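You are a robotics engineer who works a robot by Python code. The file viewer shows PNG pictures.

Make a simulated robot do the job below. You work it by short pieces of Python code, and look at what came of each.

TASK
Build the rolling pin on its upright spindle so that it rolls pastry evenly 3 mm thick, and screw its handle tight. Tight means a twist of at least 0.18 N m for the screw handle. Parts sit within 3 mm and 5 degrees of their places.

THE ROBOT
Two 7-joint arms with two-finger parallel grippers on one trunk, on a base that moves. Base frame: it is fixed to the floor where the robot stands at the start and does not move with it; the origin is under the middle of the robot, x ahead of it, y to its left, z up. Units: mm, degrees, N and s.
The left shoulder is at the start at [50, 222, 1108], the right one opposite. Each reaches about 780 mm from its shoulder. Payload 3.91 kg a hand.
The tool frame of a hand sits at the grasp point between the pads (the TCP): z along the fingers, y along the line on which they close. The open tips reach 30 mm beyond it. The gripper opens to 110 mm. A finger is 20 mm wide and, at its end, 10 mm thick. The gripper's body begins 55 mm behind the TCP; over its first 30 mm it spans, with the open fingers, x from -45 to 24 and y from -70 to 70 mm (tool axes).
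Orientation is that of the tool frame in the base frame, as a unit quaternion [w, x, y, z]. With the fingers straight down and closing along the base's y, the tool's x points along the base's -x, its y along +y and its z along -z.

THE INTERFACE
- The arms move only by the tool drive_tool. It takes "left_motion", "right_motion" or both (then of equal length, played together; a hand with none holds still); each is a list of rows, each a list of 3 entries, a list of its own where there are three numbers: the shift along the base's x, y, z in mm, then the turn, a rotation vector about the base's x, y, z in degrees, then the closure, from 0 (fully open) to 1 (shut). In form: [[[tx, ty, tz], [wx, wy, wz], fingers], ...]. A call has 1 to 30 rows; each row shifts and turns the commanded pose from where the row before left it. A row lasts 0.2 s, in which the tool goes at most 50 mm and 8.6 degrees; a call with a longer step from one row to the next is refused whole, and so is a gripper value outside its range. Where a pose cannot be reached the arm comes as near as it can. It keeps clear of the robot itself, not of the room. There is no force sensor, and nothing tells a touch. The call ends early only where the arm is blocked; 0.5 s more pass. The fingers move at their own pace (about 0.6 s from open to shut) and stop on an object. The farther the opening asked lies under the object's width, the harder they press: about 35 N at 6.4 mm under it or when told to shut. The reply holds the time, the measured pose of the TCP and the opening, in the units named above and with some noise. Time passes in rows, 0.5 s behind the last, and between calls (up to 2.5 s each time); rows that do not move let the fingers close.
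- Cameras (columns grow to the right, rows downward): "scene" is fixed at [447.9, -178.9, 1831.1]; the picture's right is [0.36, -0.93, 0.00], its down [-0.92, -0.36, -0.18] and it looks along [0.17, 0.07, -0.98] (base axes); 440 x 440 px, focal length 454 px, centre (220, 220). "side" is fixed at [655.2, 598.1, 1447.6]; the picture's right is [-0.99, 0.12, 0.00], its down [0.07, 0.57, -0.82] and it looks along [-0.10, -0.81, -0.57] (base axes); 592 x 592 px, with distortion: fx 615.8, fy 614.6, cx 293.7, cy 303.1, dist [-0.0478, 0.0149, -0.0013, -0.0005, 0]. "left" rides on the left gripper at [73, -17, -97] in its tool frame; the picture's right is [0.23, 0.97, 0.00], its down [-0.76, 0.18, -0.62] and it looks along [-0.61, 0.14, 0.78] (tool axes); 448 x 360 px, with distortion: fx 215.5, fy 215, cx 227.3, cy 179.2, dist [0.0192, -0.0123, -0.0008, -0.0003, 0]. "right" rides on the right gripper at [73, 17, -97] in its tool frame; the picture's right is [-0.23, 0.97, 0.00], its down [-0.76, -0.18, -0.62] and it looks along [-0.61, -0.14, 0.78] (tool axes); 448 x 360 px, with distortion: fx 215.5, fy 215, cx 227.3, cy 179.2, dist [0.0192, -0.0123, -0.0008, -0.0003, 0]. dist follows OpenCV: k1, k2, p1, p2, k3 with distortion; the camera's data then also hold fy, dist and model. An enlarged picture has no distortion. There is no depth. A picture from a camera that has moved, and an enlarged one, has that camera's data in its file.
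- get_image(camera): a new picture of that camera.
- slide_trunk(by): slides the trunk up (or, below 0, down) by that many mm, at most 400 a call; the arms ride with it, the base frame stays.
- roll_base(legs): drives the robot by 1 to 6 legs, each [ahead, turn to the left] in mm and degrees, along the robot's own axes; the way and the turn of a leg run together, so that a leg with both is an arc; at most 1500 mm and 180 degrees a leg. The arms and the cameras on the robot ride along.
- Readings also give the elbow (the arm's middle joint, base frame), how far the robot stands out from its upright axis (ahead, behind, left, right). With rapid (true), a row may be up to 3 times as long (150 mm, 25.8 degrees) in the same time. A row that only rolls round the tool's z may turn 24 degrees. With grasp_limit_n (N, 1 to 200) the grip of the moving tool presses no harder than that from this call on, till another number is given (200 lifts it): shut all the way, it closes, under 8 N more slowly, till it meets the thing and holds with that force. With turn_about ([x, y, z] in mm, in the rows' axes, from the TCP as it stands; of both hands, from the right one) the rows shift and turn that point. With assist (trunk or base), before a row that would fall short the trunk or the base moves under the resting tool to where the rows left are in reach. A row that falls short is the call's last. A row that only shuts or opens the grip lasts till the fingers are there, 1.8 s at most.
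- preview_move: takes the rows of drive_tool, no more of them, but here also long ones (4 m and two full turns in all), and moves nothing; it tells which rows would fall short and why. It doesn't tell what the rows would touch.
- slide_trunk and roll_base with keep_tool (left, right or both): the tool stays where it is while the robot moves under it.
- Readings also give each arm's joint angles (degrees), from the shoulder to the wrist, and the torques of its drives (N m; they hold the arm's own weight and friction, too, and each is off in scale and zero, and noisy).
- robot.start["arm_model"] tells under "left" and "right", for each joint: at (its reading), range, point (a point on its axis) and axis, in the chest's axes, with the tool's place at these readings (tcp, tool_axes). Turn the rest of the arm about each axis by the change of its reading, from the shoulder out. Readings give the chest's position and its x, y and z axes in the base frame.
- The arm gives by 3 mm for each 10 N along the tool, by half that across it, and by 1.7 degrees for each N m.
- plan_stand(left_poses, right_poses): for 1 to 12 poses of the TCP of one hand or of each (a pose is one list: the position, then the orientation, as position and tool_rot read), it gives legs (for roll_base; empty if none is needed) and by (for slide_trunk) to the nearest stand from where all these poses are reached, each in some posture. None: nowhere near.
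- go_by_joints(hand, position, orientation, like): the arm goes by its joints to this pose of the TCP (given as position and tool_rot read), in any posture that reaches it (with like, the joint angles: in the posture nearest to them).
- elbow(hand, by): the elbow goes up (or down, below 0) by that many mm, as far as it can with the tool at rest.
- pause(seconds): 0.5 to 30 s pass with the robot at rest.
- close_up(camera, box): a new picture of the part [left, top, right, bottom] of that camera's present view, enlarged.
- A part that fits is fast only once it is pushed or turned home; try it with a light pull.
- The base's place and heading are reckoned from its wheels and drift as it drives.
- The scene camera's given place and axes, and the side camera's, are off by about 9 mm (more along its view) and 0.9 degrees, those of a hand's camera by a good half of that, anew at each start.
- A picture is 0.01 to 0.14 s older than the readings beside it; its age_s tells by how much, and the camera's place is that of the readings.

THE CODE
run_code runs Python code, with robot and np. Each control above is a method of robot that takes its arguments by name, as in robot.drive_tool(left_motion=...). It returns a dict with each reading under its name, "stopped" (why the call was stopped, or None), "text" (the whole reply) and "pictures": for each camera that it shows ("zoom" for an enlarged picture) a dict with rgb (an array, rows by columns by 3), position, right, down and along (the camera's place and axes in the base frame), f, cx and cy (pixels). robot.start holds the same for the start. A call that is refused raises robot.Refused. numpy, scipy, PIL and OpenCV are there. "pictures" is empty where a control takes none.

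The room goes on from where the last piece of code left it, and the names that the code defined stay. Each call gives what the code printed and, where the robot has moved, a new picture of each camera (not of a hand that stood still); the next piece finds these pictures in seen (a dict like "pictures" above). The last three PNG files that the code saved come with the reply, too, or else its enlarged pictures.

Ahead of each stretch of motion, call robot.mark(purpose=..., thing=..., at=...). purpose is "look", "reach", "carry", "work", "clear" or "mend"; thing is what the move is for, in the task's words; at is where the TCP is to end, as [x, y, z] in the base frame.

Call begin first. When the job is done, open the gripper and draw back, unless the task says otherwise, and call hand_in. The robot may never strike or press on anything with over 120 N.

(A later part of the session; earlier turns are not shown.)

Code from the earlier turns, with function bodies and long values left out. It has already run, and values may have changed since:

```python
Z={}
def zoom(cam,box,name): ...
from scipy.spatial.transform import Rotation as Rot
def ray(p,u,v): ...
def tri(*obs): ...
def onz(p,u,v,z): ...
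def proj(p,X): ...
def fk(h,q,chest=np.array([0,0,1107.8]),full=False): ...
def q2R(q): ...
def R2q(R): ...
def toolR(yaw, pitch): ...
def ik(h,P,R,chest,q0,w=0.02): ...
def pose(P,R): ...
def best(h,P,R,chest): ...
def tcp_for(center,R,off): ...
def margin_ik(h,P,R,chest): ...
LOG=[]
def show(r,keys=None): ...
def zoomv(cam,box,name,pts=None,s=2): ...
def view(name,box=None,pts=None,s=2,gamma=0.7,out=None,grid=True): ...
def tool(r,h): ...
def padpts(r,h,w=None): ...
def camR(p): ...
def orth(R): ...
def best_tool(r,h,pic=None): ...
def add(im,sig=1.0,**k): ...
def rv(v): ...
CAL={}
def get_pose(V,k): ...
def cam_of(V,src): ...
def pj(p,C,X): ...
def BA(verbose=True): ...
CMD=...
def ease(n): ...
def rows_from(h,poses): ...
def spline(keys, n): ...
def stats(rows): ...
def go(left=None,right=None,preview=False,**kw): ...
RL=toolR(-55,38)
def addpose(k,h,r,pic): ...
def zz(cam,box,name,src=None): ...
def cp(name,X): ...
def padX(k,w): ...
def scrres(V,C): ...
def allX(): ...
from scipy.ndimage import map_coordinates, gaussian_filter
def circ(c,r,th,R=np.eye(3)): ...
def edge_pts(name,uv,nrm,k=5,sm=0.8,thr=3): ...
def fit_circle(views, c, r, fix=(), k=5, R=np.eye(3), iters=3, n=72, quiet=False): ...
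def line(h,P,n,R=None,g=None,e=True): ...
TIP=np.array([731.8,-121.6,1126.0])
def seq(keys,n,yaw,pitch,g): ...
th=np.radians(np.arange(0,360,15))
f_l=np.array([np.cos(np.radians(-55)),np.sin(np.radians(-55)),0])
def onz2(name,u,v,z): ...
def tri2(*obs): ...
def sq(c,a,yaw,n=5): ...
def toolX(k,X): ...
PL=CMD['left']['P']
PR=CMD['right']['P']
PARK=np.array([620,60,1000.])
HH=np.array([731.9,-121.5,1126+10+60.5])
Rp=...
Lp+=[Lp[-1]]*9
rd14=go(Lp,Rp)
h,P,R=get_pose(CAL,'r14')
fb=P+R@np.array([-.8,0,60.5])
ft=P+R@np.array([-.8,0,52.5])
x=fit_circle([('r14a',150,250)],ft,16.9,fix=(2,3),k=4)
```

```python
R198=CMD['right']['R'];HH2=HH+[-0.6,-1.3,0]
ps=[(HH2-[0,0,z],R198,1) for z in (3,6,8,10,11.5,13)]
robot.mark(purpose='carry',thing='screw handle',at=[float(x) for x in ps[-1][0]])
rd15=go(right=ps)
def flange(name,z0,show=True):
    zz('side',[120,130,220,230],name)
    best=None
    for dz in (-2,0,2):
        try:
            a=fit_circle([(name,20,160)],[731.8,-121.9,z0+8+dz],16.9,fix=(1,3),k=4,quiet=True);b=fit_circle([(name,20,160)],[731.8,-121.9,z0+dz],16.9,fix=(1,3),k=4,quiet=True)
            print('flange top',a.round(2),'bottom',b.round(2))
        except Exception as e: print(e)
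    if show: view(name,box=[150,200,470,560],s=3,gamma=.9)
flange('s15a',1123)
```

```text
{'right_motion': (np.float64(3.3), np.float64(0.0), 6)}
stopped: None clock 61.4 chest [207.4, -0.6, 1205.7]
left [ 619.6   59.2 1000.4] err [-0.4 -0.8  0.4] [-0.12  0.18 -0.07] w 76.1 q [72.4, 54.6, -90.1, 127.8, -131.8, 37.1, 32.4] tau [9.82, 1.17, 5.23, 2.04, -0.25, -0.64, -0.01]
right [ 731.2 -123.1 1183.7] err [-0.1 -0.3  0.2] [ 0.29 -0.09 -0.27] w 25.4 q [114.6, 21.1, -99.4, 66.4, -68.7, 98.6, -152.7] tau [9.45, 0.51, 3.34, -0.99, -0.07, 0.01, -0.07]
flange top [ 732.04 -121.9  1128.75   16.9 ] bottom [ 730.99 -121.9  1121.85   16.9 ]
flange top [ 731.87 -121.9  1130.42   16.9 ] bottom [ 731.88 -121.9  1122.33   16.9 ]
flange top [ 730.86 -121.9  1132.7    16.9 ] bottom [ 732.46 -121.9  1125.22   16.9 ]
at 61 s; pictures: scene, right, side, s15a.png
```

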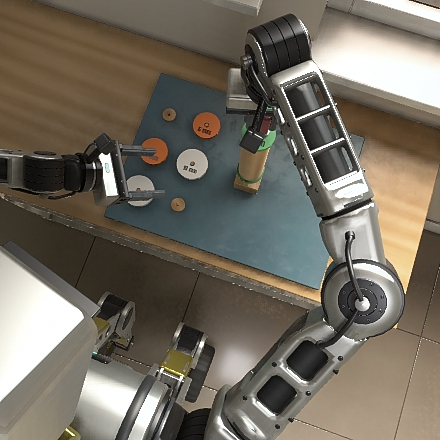

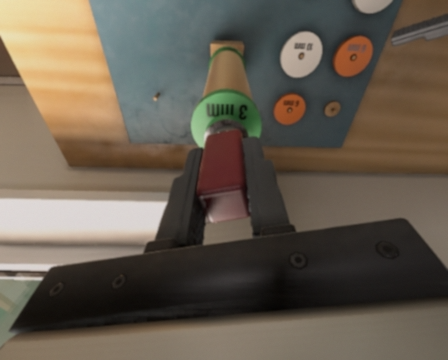

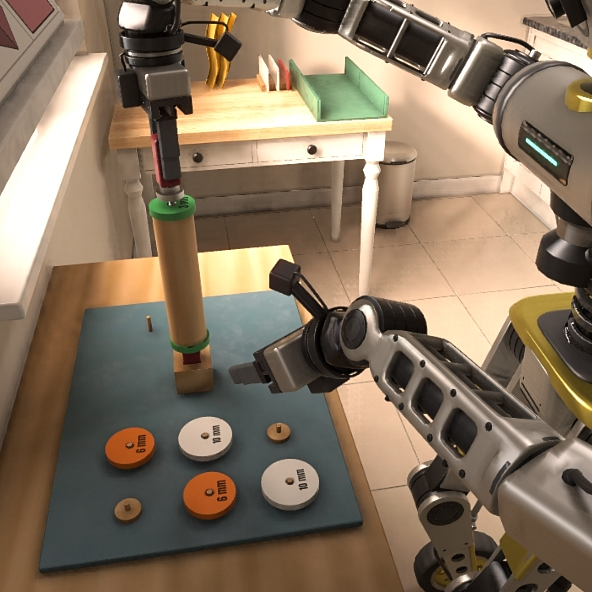

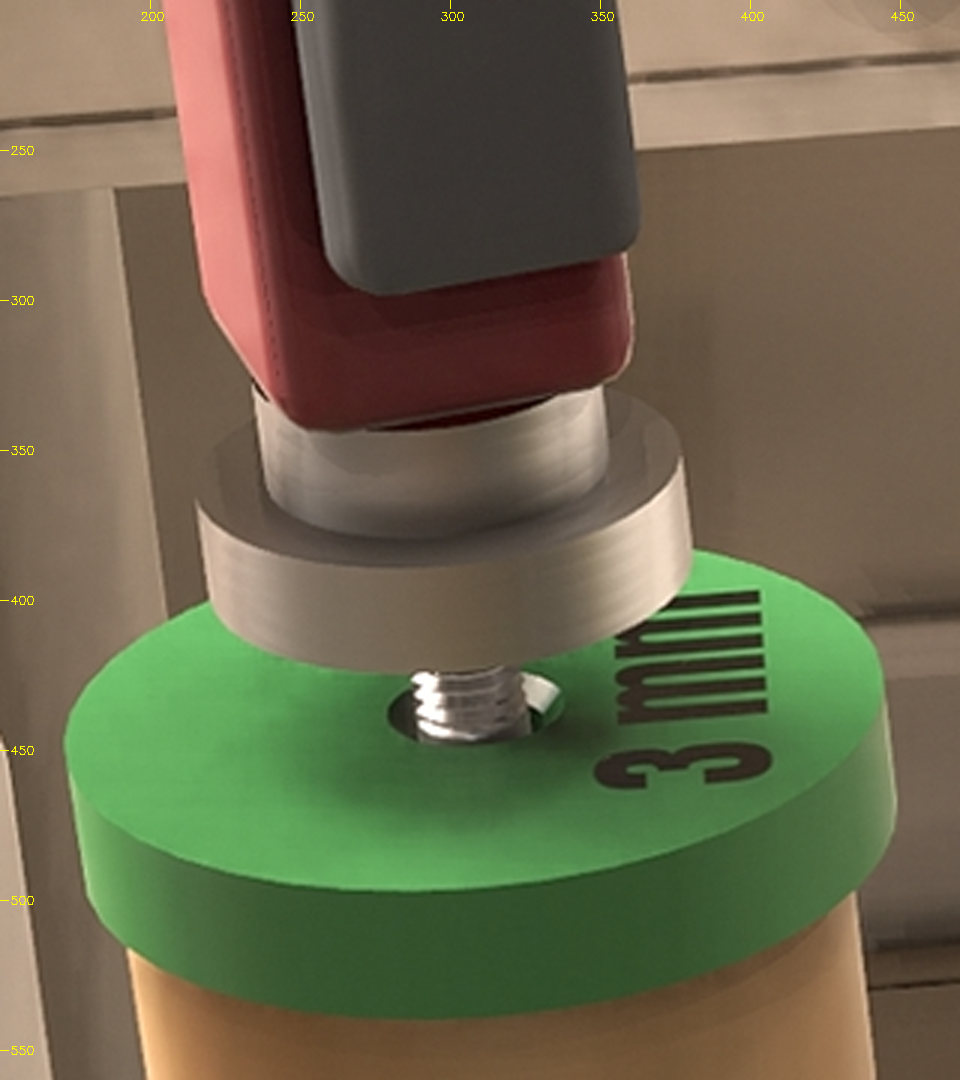

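```python
def flange(name,z0,show=True):
    zz('side',[120,130,220,230],name);res=[]
    ths=np.radians(np.linspace(50,140,30));im=gaussian_filter(Z[name]['rgb'].astype(float),(.8,.8,0))
    def score(c):
        s=0
        for dz in (0,8):
            uv=cp(name,circ(c+[0,0,dz],16.9,ths))
            g=[map_coordinates(im[...,k],[uv[:,1]+.5,uv[:,0]-.5],order=1)-map_coordinates(im[...,k],[uv[:,1]-1.5,uv[:,0]-.5],order=1) for k in range(3)]
            s+=np.sqrt(np.linalg.norm(g,axis=0)).mean()
        return s
    sc_=[(score(np.array([x,-121.9,z])),x,z) for x in np.arange(729.5,734.6,.5) for z in np.arange(max(1110.5,z0-5),z0+5,.2)]
    _,x,z=max(sc_)
    a=fit_circle([(name,20,160)],[x,-121.9,z+8],16.9,fix=(1,3),k=3,quiet=True);b=fit_circle([(name,20,160)],[x,-121.9,z],16.9,fix=(1,3),k=3,quiet=True)
    rg=fit_circle([(name,20,160)],[731.7,-121.9,1111.4],28.92,fix=(1,3),k=6,quiet=True)
    print('flange top',a.round(2),'bottom',b.round(2),'ring',rg.round(2),'gap',round(b[2]-rg[2],2))
    if show: view(name,box=[150,200,470,560],s=2.5,gamma=.9)
    return b[2]-rg[2]
P0=CMD['right']['P']
ps=[(P0-[0,0,z],R198,1) for z in (1.5,3,4.5)]
robot.mark(purpose='carry',thing='screw handle',at=[float(x) for x in ps[-1][0]])
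rd16=go(right=ps);flange('s16a',1119)
```

```text
{'right_motion': (np.float64(1.5), np.float64(0.0), 3)}
stopped: None clock 62.2 chest [207.4, -0.7, 1205.8]
left [ 619.7   59.1 1000.5] err [-0.3 -0.9  0.5] [-0.1   0.13 -0.08] w 76.1 q [72.4, 54.6, -90.1, 127.8, -131.9, 37.1, 32.4] tau [9.72, 1.0, 5.14, 2.01, -0.25, -0.66, 0.03]
right [ 731.3 -123.3 1179.5] err [-0.  -0.5  0.5] [ 0.3 -0.1 -0.2] w 25.4 q [114.3, 21.2, -99.4, 66.9, -68.9, 98.2, -152.5] tau [9.35, 0.37, 3.4, -0.62, -0.03, 0.02, -0.07]
flange top [ 731.94 -121.9  1127.3    16.9 ] bottom [ 731.94 -121.9  1119.23   16.9 ] ring [ 731.59 -121.9  1111.78   28.92] gap 7.45
at 62 s; pictures: scene, right, side, s16a.png
```

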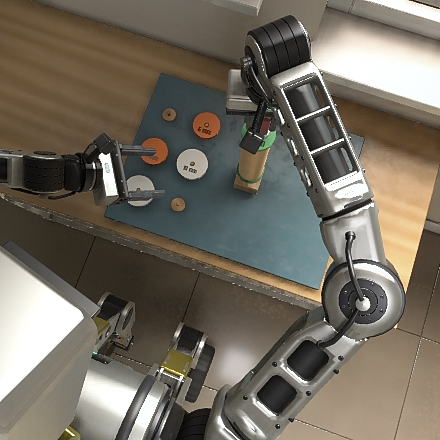

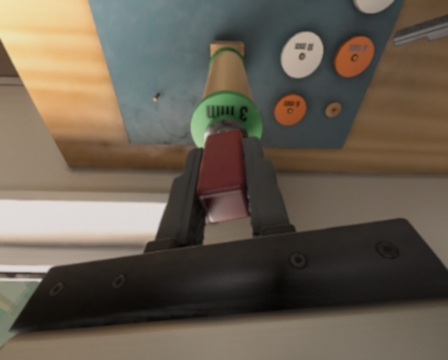

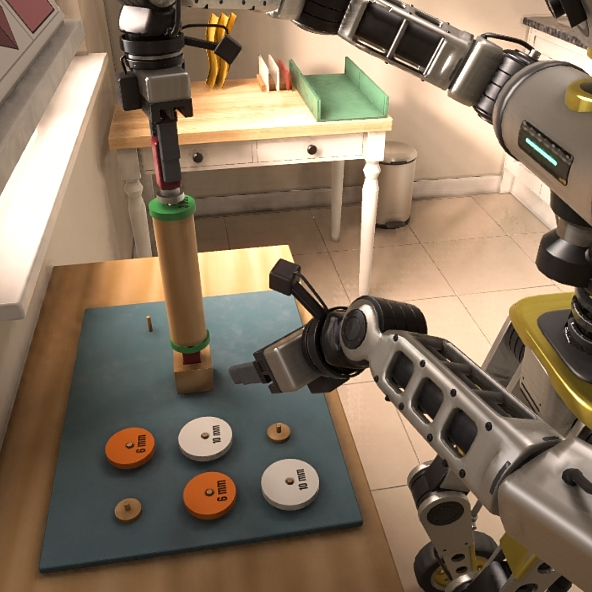

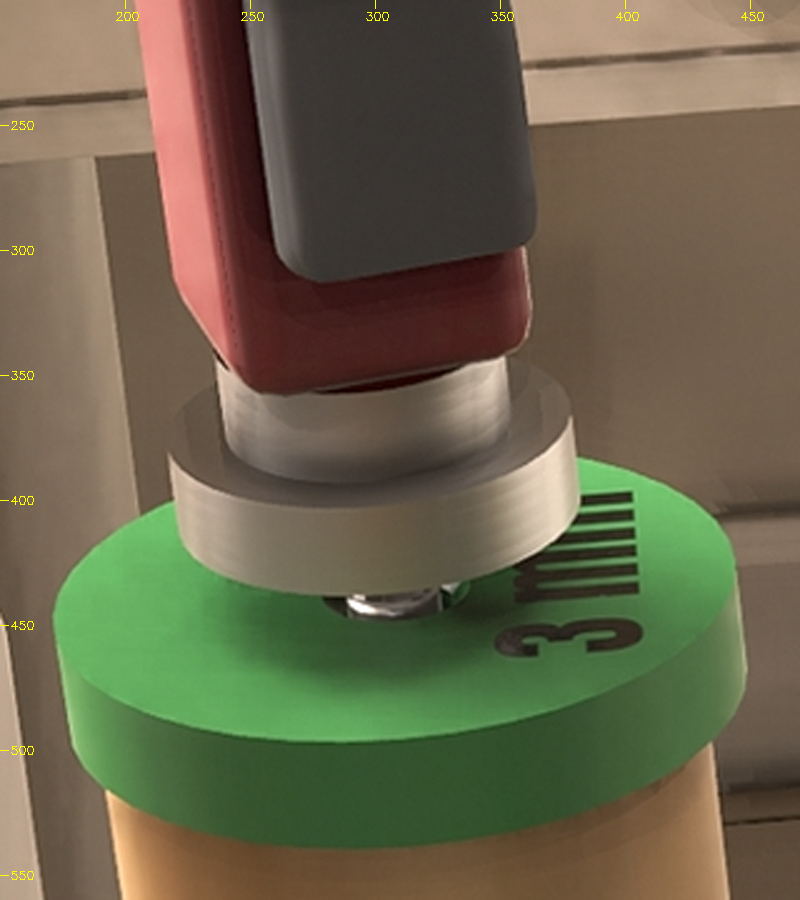

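```python
P0=CMD['right']['P']
ps=[(P0+[0,.3,-z],R198,1) for z in (1.8,3.5)]
robot.mark(purpose='work',thing='screw handle',at=[float(x) for x in ps[-1][0]])
rd17=go(right=ps);flange('s17a',1117)
```

```text
{'right_motion': (np.float64(1.8), np.float64(0.0), 2)}
stopped: None clock 62.8 chest [207.3, -0.7, 1205.8]
left [ 619.6   59.1 1000.5] err [-0.4 -0.9  0.5] [-0.1   0.13 -0.08] w 76.1 q [72.4, 54.6, -90.1, 127.8, -131.9, 37.1, 32.4] tau [9.61, 0.88, 5.47, 1.86, -0.3, -0.67, 0.03]
right [ 731.  -123.4 1178. ] err [-0.3 -0.9  2.5] [ 0.26 -0.12 -0.28] w 25.4 q [114.1, 21.4, -99.5, 67.1, -69.1, 98.0, -152.4] tau [8.31, -0.66, 2.81, -0.56, -0.1, 0.0, -0.04]
flange top [ 731.87 -121.9  1124.73   16.9 ] bottom [ 731.86 -121.9  1116.67   16.9 ] ring [ 731.57 -121.9  1112.25   28.92] gap 4.42
at 63 s; pictures: scene, side, s17a.png
```

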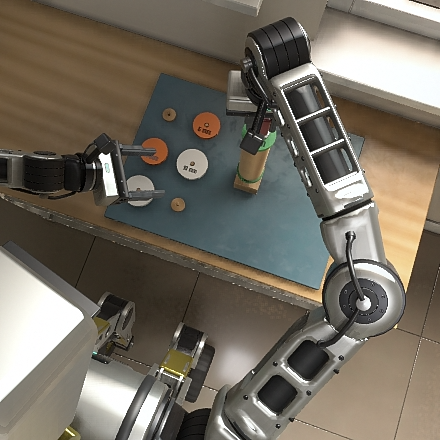

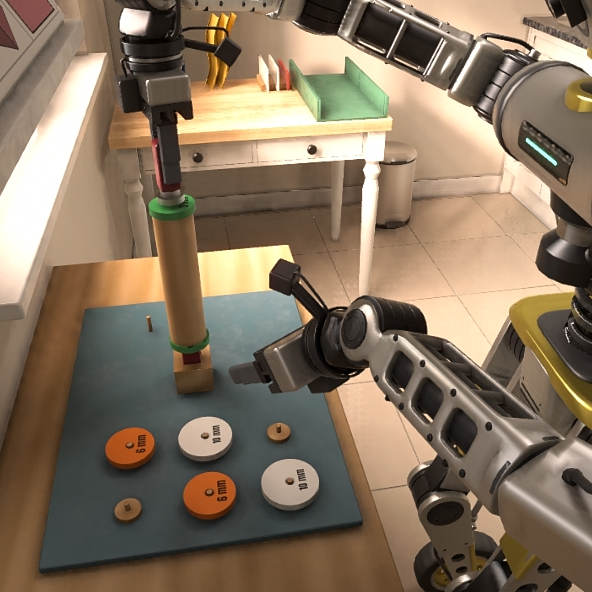

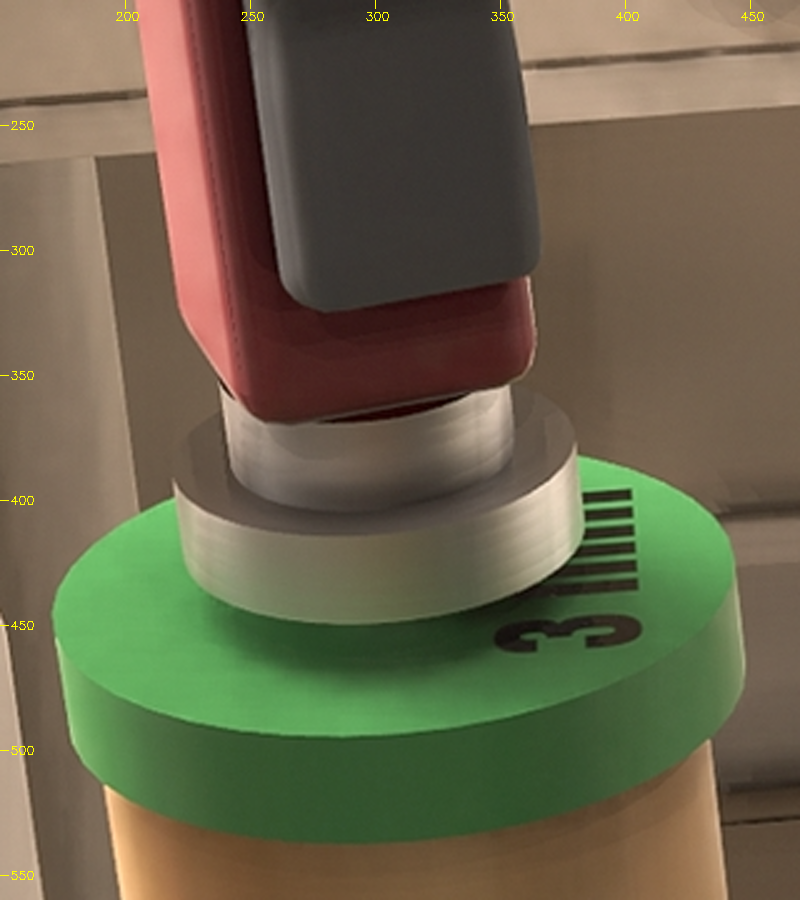

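```python
YAW=198.
AX=np.array([731.9,-121.6])
def screw_pose(yaw,z,e=np.array([-1.05,0,0]),g=1):
    R=toolR(yaw,90);p=np.array([*AX,z])-R@e;return (p,R,g)
P0=CMD['right']['P'];ps=[]
for i in range(1,15):
    y=198-8.5*i+ (2.5 if i==1 else 0);p,R,g=screw_pose(y,P0[2]-0.03*i);t=min(1,i/4)
    ps.append((P0*(1-t)+p*t,R,g))
ps=[ps[0]]+[(p,toolR(198-6-8.4*i,90),g) for i,(p,R,g) in enumerate(ps) if i>0]
YAW=198-6-8.4*13;print(YAW)
robot.mark(purpose='work',thing='screw handle',at=[float(x) for x in ps[-1][0]])
rd18=go(right=ps);flange('s18a',1116)
```

```text
82.8
{'right_motion': (np.float64(0.4), np.float64(8.4), 14)}
stopped: None clock 66.0 chest [205.5, 0.4, 1207.5]
left [ 618.8   59.8 1000.9] err [-1.2 -0.2  0.9] [-0.13  0.15 -0.03] w 76.1 q [72.2, 54.6, -90.1, 127.7, -132.1, 37.0, 32.5] tau [9.63, 0.67, 5.37, 2.0, -0.28, -0.62, 0.02]
right [ 731.3 -120.1 1177.3] err [-0.8  0.4  2.3] [ 0.1  -0.05 -0.16] w 25.2 q [119.9, 19.1, -111.0, 66.4, -60.2, 92.4, -40.0] tau [8.25, -0.65, 2.53, -1.38, 0.01, 0.07, -0.01]
flange top [ 731.7  -121.9  1123.85   16.9 ] bottom [ 731.69 -121.9  1115.81   16.9 ] ring [ 731.39 -121.9  1111.75   28.92] gap 4.06
at 66 s; pictures: scene, right, side, s18a.png
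```

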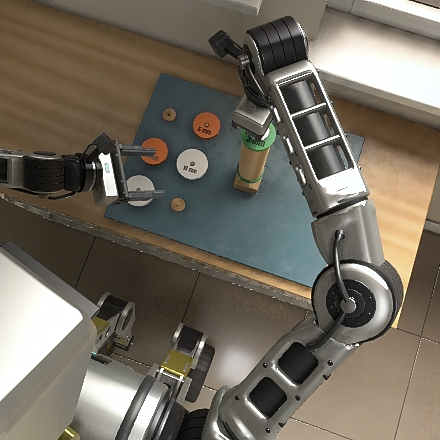

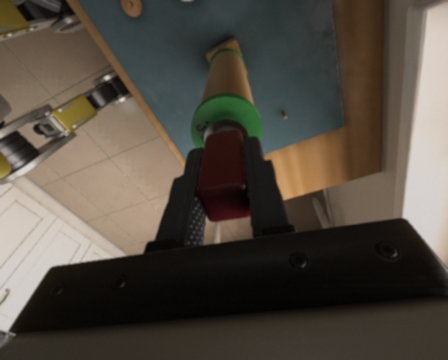

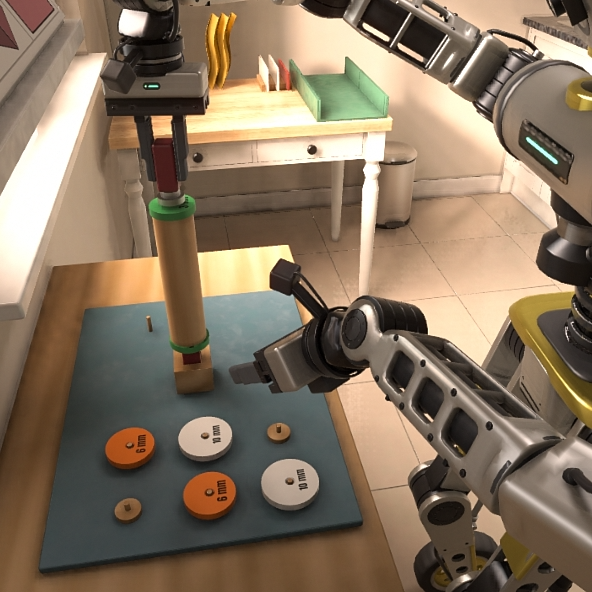

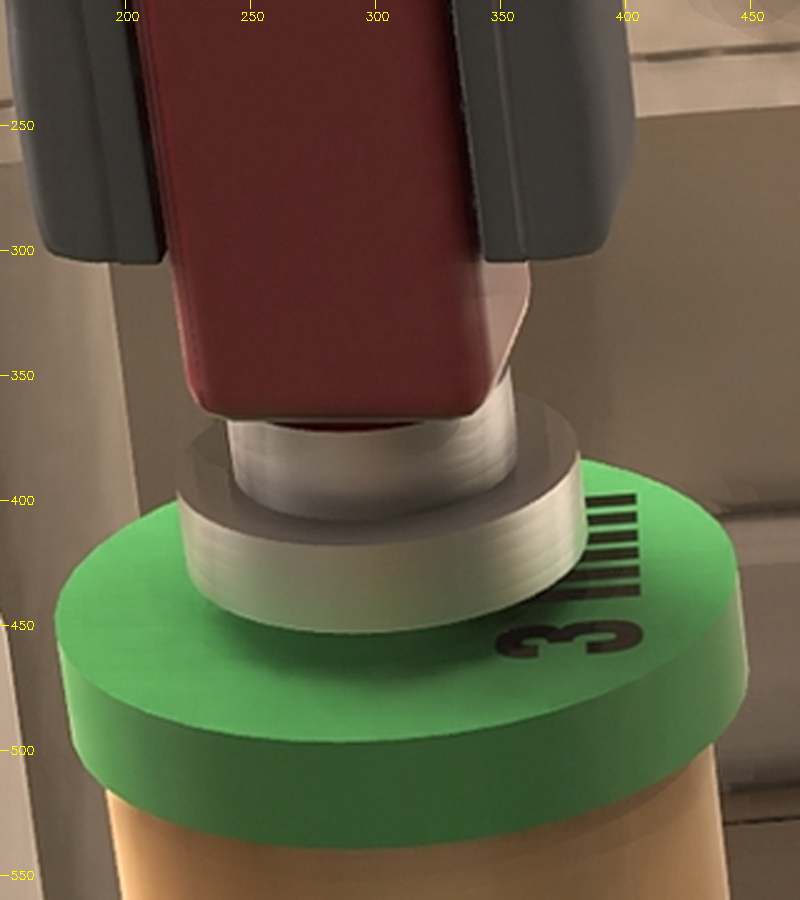

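```python
def roll_rows(total,g,mx=23.8):
    n=int(np.ceil(abs(total)/mx))
    if n>=5:
        n+=1;w=np.ones(n);w[0]=w[-1]=.5
    else: w=np.ones(n)
    return [[[0,0,0],[0,0,float(total*x/w.sum())],g] for x in w]
def report(r):
    LOG.append(r);print('stopped:',r['stopped'],'clock',r['clock'])
    if r['stopped']: print(r['text'])
    h='right';P,R,Ps=best_tool(r,h)
    print(h,P.round(1),'err',(P-CMD[h]['P']).round(1),np.degrees(Rot.from_matrix(R@CMD[h]['R'].T).as_rotvec()).round(2),'w',r[h+'_grip_width'],'q',r[h+'_joint angles'],'tau',r[h+'_joint torques'])
def drive_rows(rows,about=None,**kw):
    global YAW
    if about is not None: kw['turn_about']=[float(x) for x in about]
    r=robot.drive_tool(right_motion=rows,**kw)
    c=CMD['right'];a=np.zeros(3) if about is None else np.array(about,float);pt=c['P']+a;R=c['R']
    for t,w,g in rows:
        pt=pt+t;a=rv(w)@a;R=rv(w)@R;YAW+=w[2]
    CMD['right']=dict(P=pt-a,R=R,g=rows[-1][2]);report(r);print('yaw',round(YAW,1));return r
ab=CMD['right']['R']@np.array([-1.05,0,0])
rows=roll_rows(-203,1)
print(robot.preview_move(right_motion=rows)['text'])
robot.mark(purpose='work',thing='screw handle',at=[731.9,-121.6,1176.])
try:
    rd19=drive_rows(rows,about=ab)
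except robot.Refused as e:
    print('refused',e);rd19=drive_rows(rows)
flange('s19a',1115)
```

```text
every row is in reach
stopped: None clock 68.4
right [ 730.3 -122.  1176.3] err [-1.2  0.6  1.2] [-0.01 -0.16 -0.23] w 25.2 q [129.9, 14.1, -130.8, 67.5, -43.5, 83.2, 156.5] tau [9.31, -0.49, 1.99, -2.21, 0.06, 0.07, -0.04]
yaw -120.2
flange top [ 731.2  -121.9  1123.03   16.9 ] bottom [ 731.16 -121.9  1115.     16.9 ] ring [ 730.82 -121.9  1111.63   28.92] gap 3.37
at 68 s; pictures: scene, right, side, s19a.png
```

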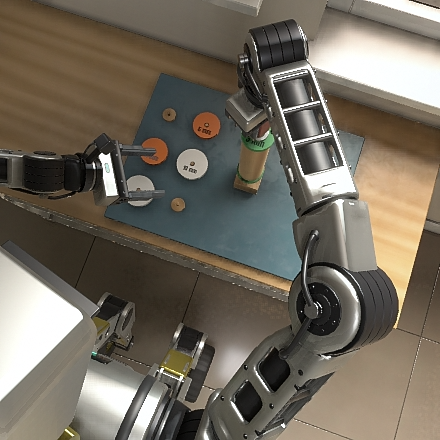

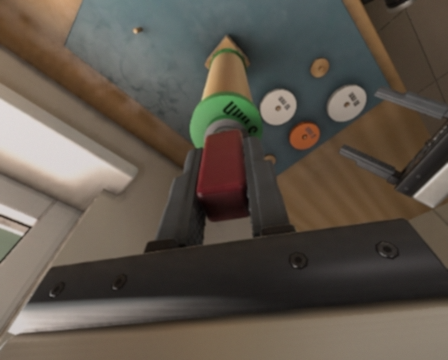

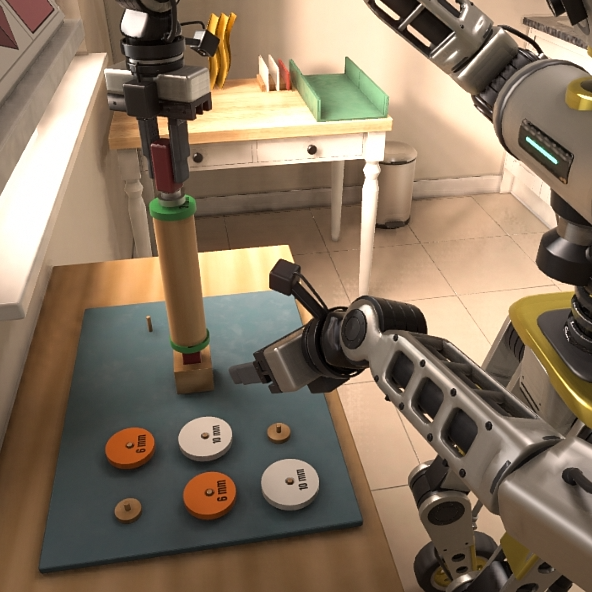

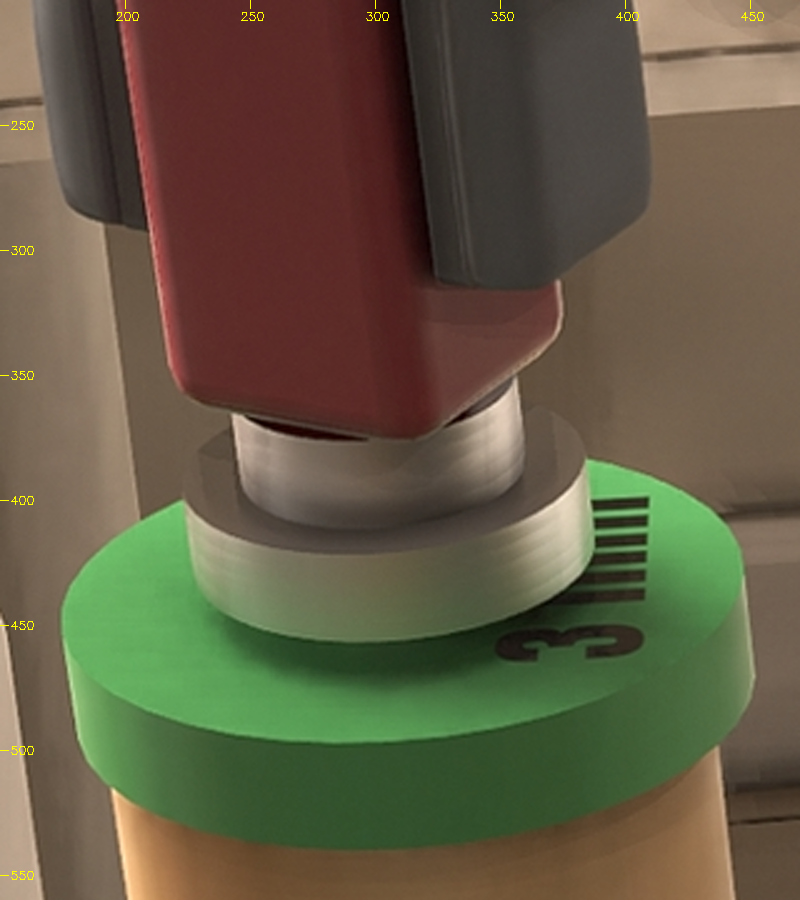

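```python
OPEN=.56
def rewind(deg=270,z=None,bias=(0.6,-0.2)):
    P=CMD['right']['P'];t=np.array([AX[0]+bias[0],AX[1]+bias[1],P[2] if z is None else z])-P
    rest=deg-8-8;n=int(np.ceil(rest/23.8))
    rows=[[[0,0,0],[0,0,0],OPEN],[[float(x) for x in t],[0,0,8],OPEN]]+[[[0,0,0],[0,0,rest/n],OPEN]]*n+[[[0,0,0],[0,0,8],OPEN],[[0,0,0],[0,0,0],OPEN],[[0,0,0],[0,0,0],1]]
    return drive_rows(rows)
robot.mark(purpose='work',thing='screw handle',at=[731.9,-121.6,1175.])
rd20=rewind(270,1175.0);flange('s20a',1115)
```

```text
stopped: None clock 72.7
right [ 732.8 -121.9 1176. ] err [ 0.3 -0.1  1. ] [ 0.12  0.08 -0.13] w 25.2 q [112.4, 21.0, -97.1, 66.4, -71.1, 99.3, -104.0] tau [9.11, 0.36, 2.98, -0.74, -0.01, -0.03, -0.09]
yaw 149.8
flange top [ 732.05 -121.9  1122.97   16.9 ] bottom [ 731.97 -121.9  1114.95   16.9 ] ring [ 731.7  -121.9  1111.55   28.92] gap 3.4
at 73 s; pictures: scene, right, side, s20a.png
```

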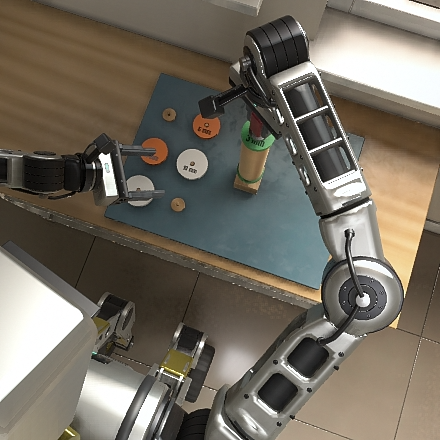

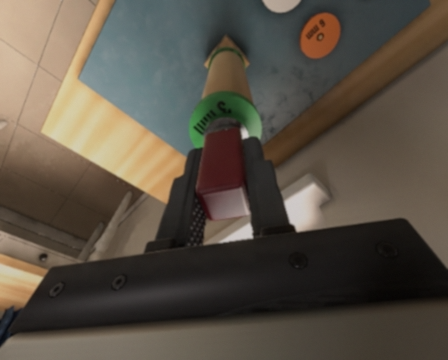

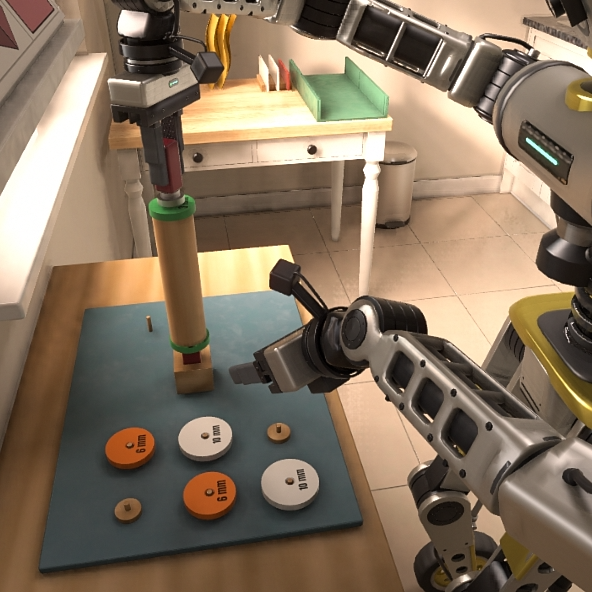

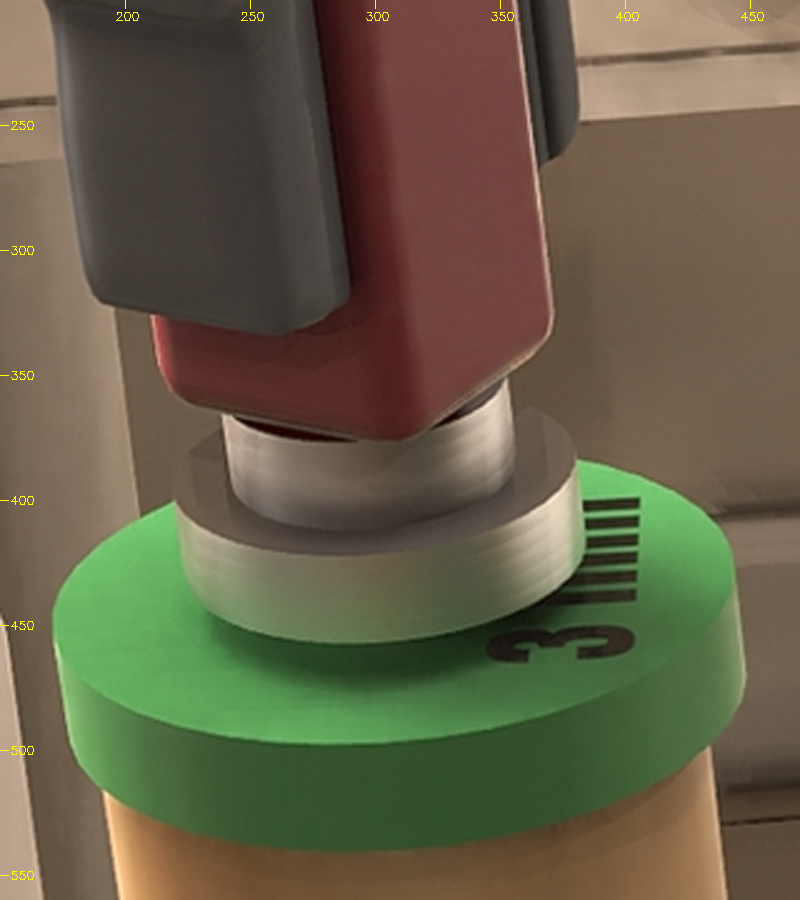

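```python
def stroke(deg,dz=-0.9,shift=(0,0)):
    rest=deg-16;n=int(np.ceil(rest/23.8))
    rows=[[[shift[0]/2,shift[1]/2,dz*.6],[0,0,-8],1]]+[[[0,0,0],[0,0,-rest/n],1]]*n+[[[shift[0]/2,shift[1]/2,dz*.4],[0,0,-8],1]]
    return drive_rows(rows)
robot.mark(purpose='work',thing='screw handle',at=[731.9,-121.6,1174.])
r=stroke(270,shift=(-.3,0));gp=flange('s21a',1114,show=False)
if not r['stopped'] and gp>2 and r['right_joint torques'][6]<0.12:
    robot.mark(purpose='work',thing='screw handle',at=[731.9,-121.6,1173.])
    r=rewind(270,None,bias=(0.1,0))
    r=stroke(270);gp=flange('s22a',1113)
```

```text
stopped: None clock 75.7
right [ 732.8 -122.3 1175.2] err [ 0.6 -0.5  1.1] [-0.01  0.18 -0.24] w 25.2 q [129.5, 13.7, -130.6, 66.4, -43.4, 84.0, 156.2] tau [9.15, -0.08, 1.95, -2.58, 0.03, 0.02, -0.07]
yaw -120.2
flange top [ 731.89 -121.9  1122.1    16.9 ] bottom [ 731.82 -121.9  1114.08   16.9 ] ring [ 731.53 -121.9  1111.61   28.92] gap 2.47
stopped: None clock 79.6
right [ 732.6 -121.  1174.8] err [0.6 0.6 0.7] [ 0.2  -0.07 -0.12] w 25.3 q [112.1, 21.1, -96.5, 66.6, -71.6, 99.4, -103.8] tau [9.44, -0.35, 3.78, -0.77, 0.04, -0.01, -0.12]
yaw 149.8
stopped: None clock 82.8
right [ 731.8 -121.2 1173.8] err [-0.2  0.4  0.6] [ 0.08  0.09 -0.41] w 25.4 q [128.6, 14.4, -129.0, 66.7, -45.0, 84.2, 157.1] tau [9.29, -0.22, 2.33, -2.42, 0.04, 0.03, -0.03]
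yaw -120.2
flange top [ 732.01 -121.9  1121.13   16.9 ] bottom [ 731.96 -121.9  1113.12   16.9 ] ring [ 732.28 -121.9  1111.15   28.92] gap 1.97
at 83 s; pictures: scene, right, side, s22a.png
```

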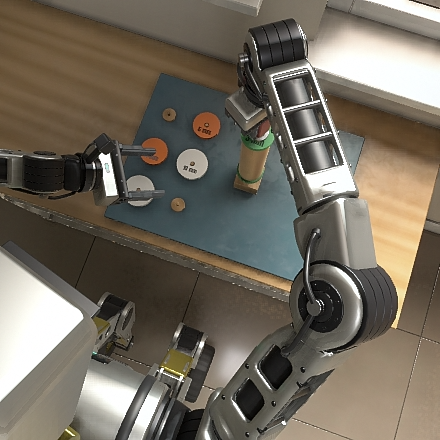

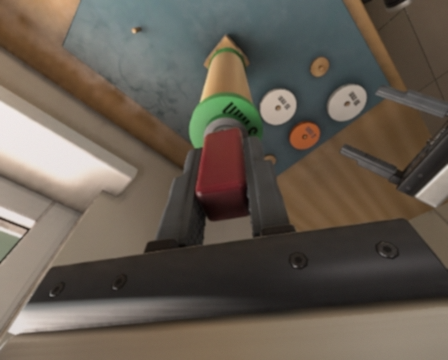

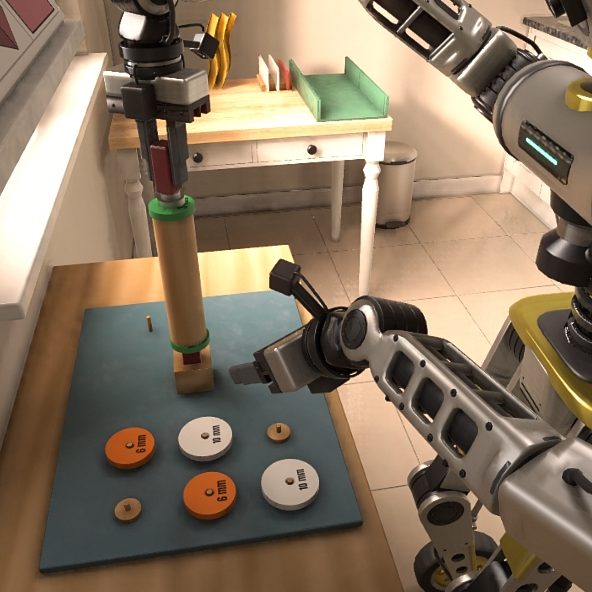

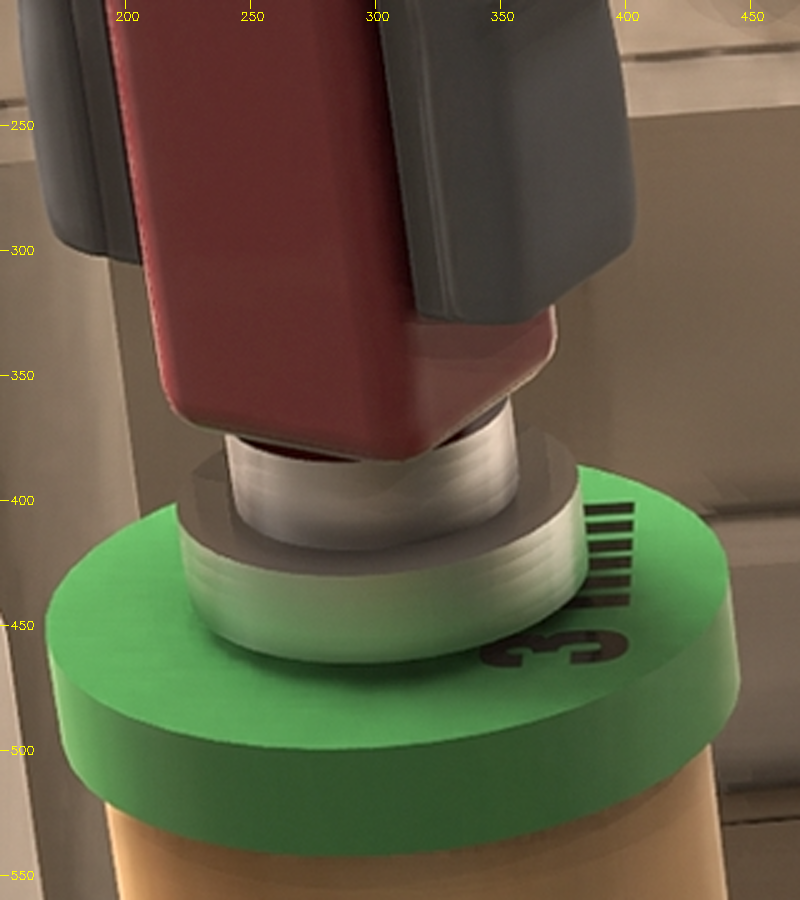

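```python
robot.mark(purpose='work',thing='screw handle',at=[731.9,-121.6,1172.])
r=rewind(270,None,bias=(0.1,-0.2))
r=stroke(270);gp=flange('s23a',1112.3)
addpose('r23','right',r,robot.get_image(camera='right')['pictures']['right'])
zz('right',[170,70,280,170],'r23a','r23')
h,P,R=get_pose(CAL,'r23')
a=fit_circle([('r23a',-160,-80)],[731.9,-121.6,1120.2],16.9,fix=(2,3),k=5);b=fit_circle([('r23a',-210,-30)],[731.9,-121.6,1111.5],28.92,fix=(2,3),k=6)
view('r23a',pts=cp('r23a',np.vstack([circ(a[:3],16.9,th),circ(b[:3],28.92,th)])))
```

```text
stopped: None clock 86.7
right [ 731.7 -121.2 1173.7] err [-0.3  0.6  0.5] [-0.14 -0.03  0.05] w 25.2 q [111.8, 21.1, -96.3, 66.8, -72.0, 99.6, -103.8] tau [9.63, -0.53, 3.3, -0.72, 0.04, 0.07, -0.08]
yaw 149.8
stopped: None clock 89.7
right [ 731.9 -121.6 1171.4] err [-0.1  0.2 -0.9] [-0.01 -0.15 -0.34] w 25.1 q [128.9, 14.4, -129.3, 67.1, -44.9, 83.9, 157.2] tau [8.92, -0.28, 1.93, -2.39, 0.06, 0.03, -0.07]
yaw -120.2
flange top [ 731.73 -121.9  1120.33   16.9 ] bottom [ 731.74 -121.9  1112.32   16.9 ] ring [ 732.03 -121.9  1111.29   28.92] gap 1.03
[ 731.61 -122.29 1120.2    16.9 ] med res 0.08 72
[ 731.9  -121.83 1111.5    28.92] med res 0.19 67
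at 90 s; pictures: scene, side, s23a.png, r23a.png
```

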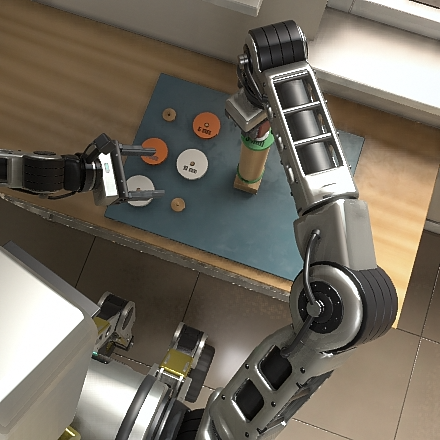

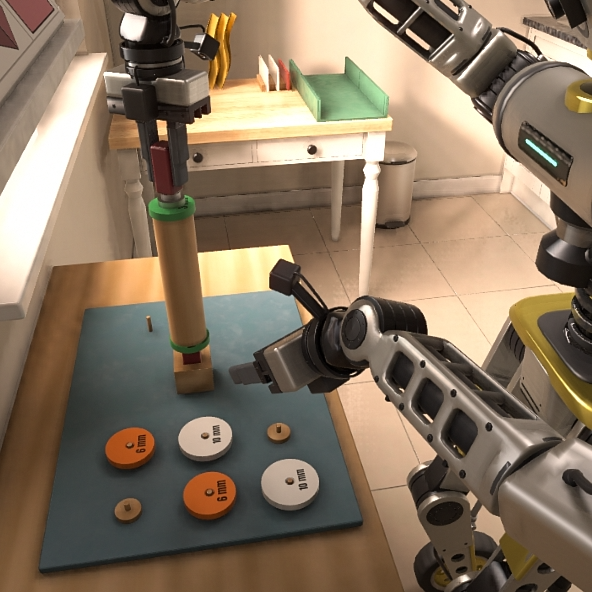

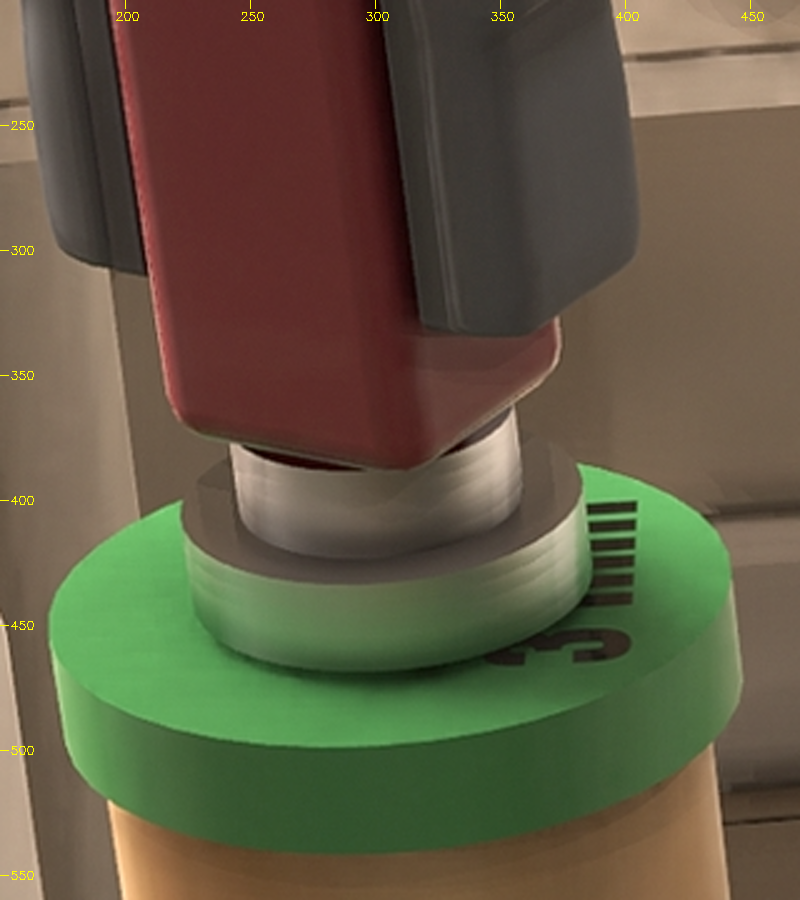

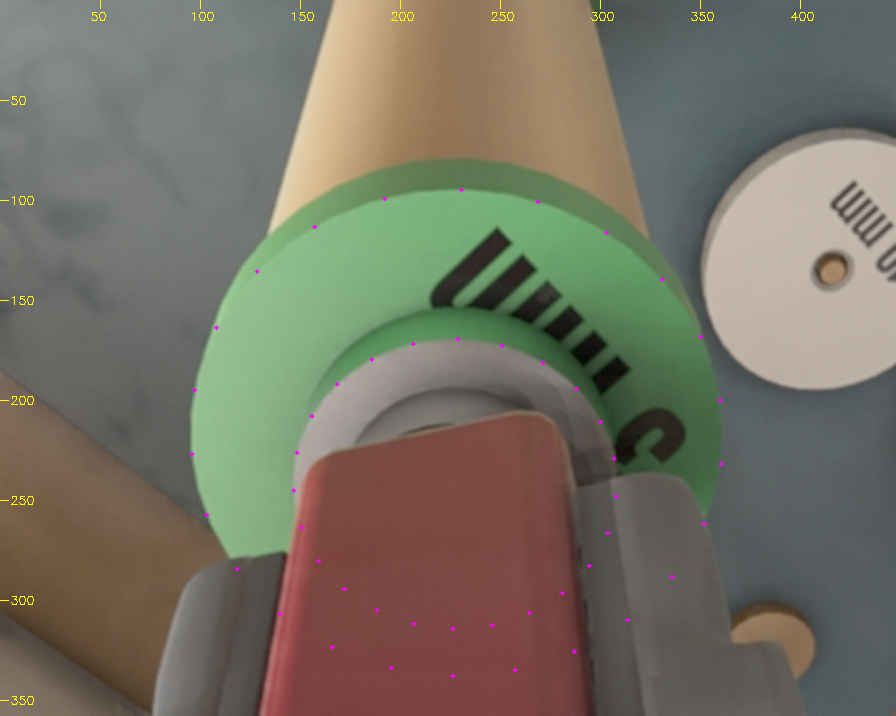

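```python
robot.mark(purpose='work',thing='screw handle',at=[731.9,-121.6,1171.])
P=CMD['right']['P'];t=np.array([732.0,-121.8,P[2]])-P;rest=254;n=11
rows=[[[0,0,0],[0,0,0],OPEN],[[float(x) for x in t],[0,0,8],OPEN]]+[[[0,0,0],[0,0,rest/n],OPEN]]*n+[[[0,0,0],[0,0,8],OPEN],[[0,0,0],[0,0,0],OPEN],[[0,0,0],[0,0,0],1]]
r=drive_rows(rows,grasp_limit_n=20)
r=stroke(165,dz=-0.8);gp=flange('s24a',1111.8,show=False)
for i in range(6):
    if r['stopped'] or r['right_joint torques'][6]>0.04: break
    r=drive_rows([[[0,0,0],[0,0,-8.5],1],[[0,0,0],[0,0,-8.5],1]])
gp=flange('s25a',1111.5)
```

```text
stopped: None clock 94.5
right [ 731.7 -121.2 1172.7] err [-0.3  0.6  0.4] [ 0.19 -0.15 -0.07] w 25.4 q [111.9, 21.3, -96.1, 67.0, -71.9, 99.5, -103.6] tau [9.26, -0.06, 3.28, -0.9, -0.01, 0.08, -0.1]
yaw 149.8
stopped: None clock 96.7
right [ 732.4 -121.7 1172.8] err [0.4 0.1 1.3] [ 0.01 -0.04 -0.5 ] w 25.4 q [120.9, 19.1, -113.2, 67.2, -58.8, 91.0, 58.0] tau [8.42, 0.24, 2.46, -1.3, 0.05, 0.01, -0.07]
yaw -15.2
flange top [ 731.32 -121.9  1119.58   16.9 ] bottom [ 731.47 -121.9  1111.55   16.9 ] ring [ 731.6  -121.9  1111.12   28.92] gap 0.43
stopped: None clock 97.4
right [ 732.2 -121.4 1172.5] err [0.2 0.4 1. ] [-0.05 -0.1  -0.24] w 25.4 q [121.8, 18.7, -114.9, 67.3, -57.4, 90.1, 74.3] tau [9.11, -0.64, 2.32, -1.53, 0.03, 0.17, -0.07]
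yaw -32.2
stopped: None clock 98.1
right [ 732.3 -121.7 1172.7] err [0.3 0.1 1.2] [ 0.04 -0.17 -0.36] w 25.4 q [122.8, 18.3, -116.8, 67.3, -55.9, 89.2, 90.9] tau [8.96, -0.98, 2.17, -1.13, 0.09, 0.07, -0.05]
yaw -49.2
stopped: None clock 98.9
right [ 732.8 -121.7 1172.3] err [0.8 0.1 0.8] [-0.13 -0.06 -0.33] w 25.4 q [124.8, 17.0, -120.7, 66.8, -52.5, 87.8, 106.4] tau [9.35, 0.78, 2.54, -1.98, -0.05, 0.0, -0.1]
yaw -66.2
stopped: None clock 99.6
right [ 732.6 -121.9 1172.5] err [ 0.6 -0.1  1. ] [-0.03 -0.01 -0.19] w 25.4 q [125.9, 16.5, -122.8, 66.9, -50.6, 86.8, 122.5] tau [9.27, -0.5, 2.08, -1.83, 0.12, 0.04, -0.06]
yaw -83.2
stopped: None clock 100.4
right [ 732.5 -121.9 1172.4] err [ 0.5 -0.1  0.9] [ 0.04 -0.01 -0.1 ] w 25.4 q [127.0, 15.8, -125.1, 66.9, -48.5, 85.8, 138.5] tau [9.37, -0.73, 2.39, -2.24, 0.1, 0.04, 0.0]
yaw -100.2
stopped: None clock 101.2
right [ 732.3 -121.5 1172.3] err [0.3 0.3 0.8] [-0.12 -0.03 -0.05] w 25.4 q [128.2, 14.9, -127.6, 67.0, -46.4, 84.7, 154.6] tau [8.73, -0.64, 2.64, -2.41, 0.22, 0.06, 0.02]
yaw -117.2
flange top [ 731.63 -121.9  1119.1    16.9 ] bottom [ 731.64 -121.9  1111.05   16.9 ] ring [ 731.91 -121.9  1110.92   28.92] gap 0.13
at 101 s; pictures: scene, right, side, s25a.png
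```

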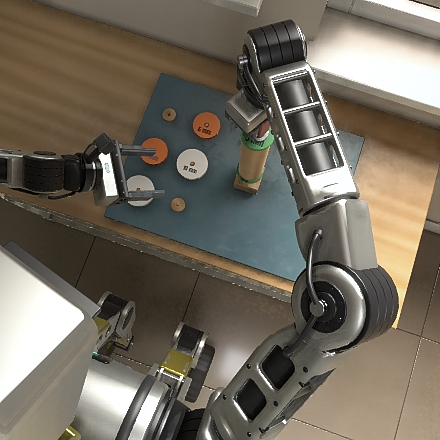

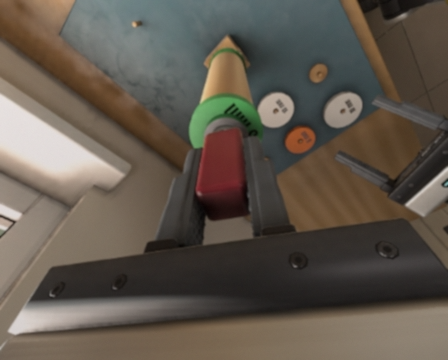

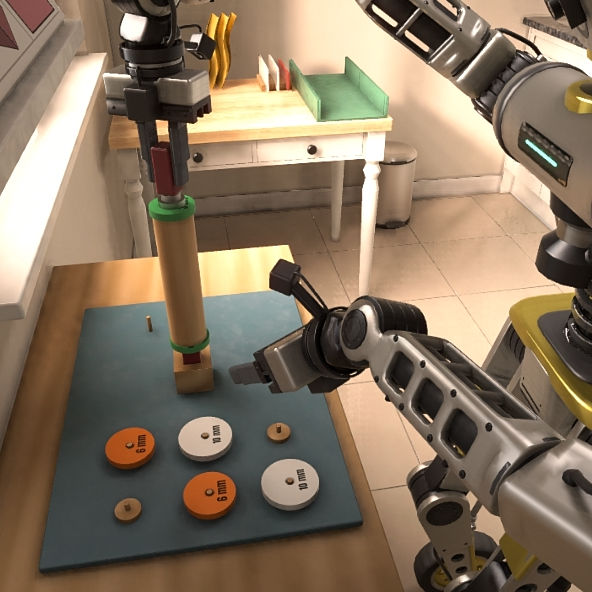

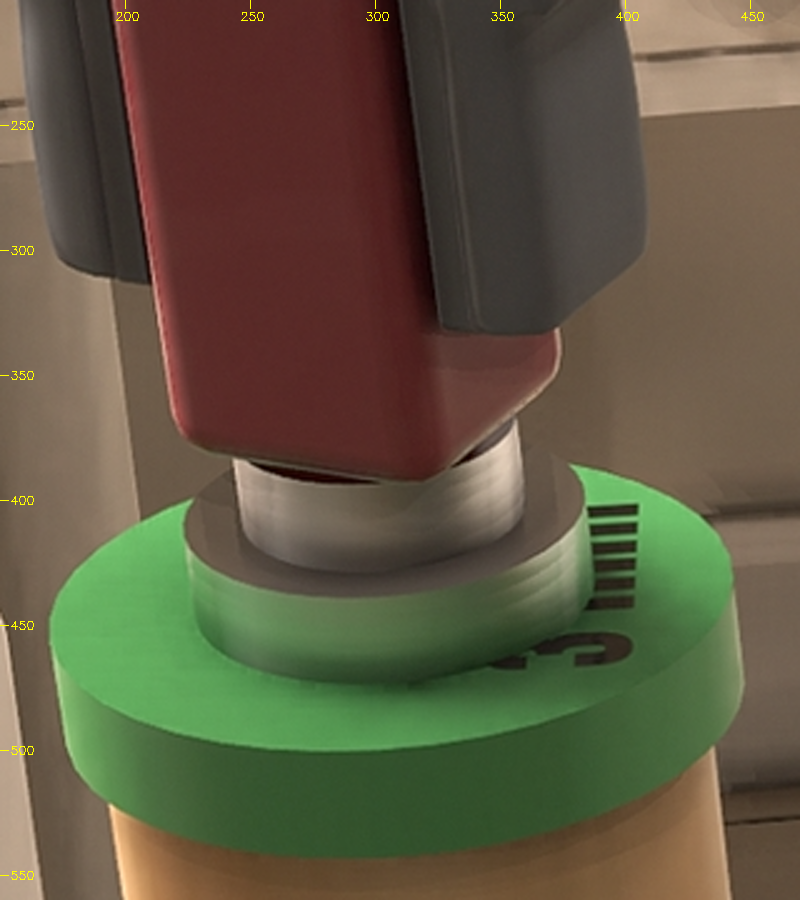

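```python
robot.mark(purpose='work',thing='screw handle',at=[732.0,-121.8,1171.])
rest=164;n=7
rows=[[[0,0,0],[0,0,0],OPEN],[[-.2,0,0],[0,0,8],OPEN]]+[[[0,0,0],[0,0,rest/n],OPEN]]*n+[[[0,0,0],[0,0,8],OPEN],[[0,0,0],[0,0,0],OPEN],[[0,0,0],[0,0,0],1]]
r=drive_rows(rows,grasp_limit_n=25)
for i in range(3):
    r=drive_rows([[[0,0,-.1],[0,0,-7.5],1],[[0,0,0],[0,0,-7.5],1]])
    if r['stopped'] or r['right_joint torques'][6]>0.17: break
zz('side',[140,300,240,400],'s26b');view('s26b',s=1.3,pts=cp('s26b',[CAL[k] for k in ('b1','b2','b3','b4')]))
gp=flange('s26a',1111.2)
```

```text
stopped: None clock 105.5
right [ 732.6 -121.9 1172.4] err [ 0.8 -0.1  0.9] [-0.12  0.01 -0.26] w 25.4 q [115.5, 20.5, -103.3, 66.9, -66.7, 95.9, -17.8] tau [9.46, -0.04, 3.32, -1.07, -0.03, 0.03, -0.13]
yaw 62.8
stopped: None clock 106.3
right [ 732.  -122.  1171.8] err [ 0.2 -0.2  0.4] [-0.09 -0.    0.17] w 25.4 q [117.1, 20.3, -106.2, 67.1, -64.4, 94.5, -3.8] tau [9.8, -0.27, 3.04, -1.31, 0.14, 0.09, 0.18]
yaw 47.8
flange top [ 731.53 -121.9  1119.25   16.9 ] bottom [ 731.53 -121.9  1111.22   16.9 ] ring [ 731.82 -121.9  1111.11   28.92] gap 0.11
at 106 s; pictures: scene, right, side, s26b.png, s26a.png
```

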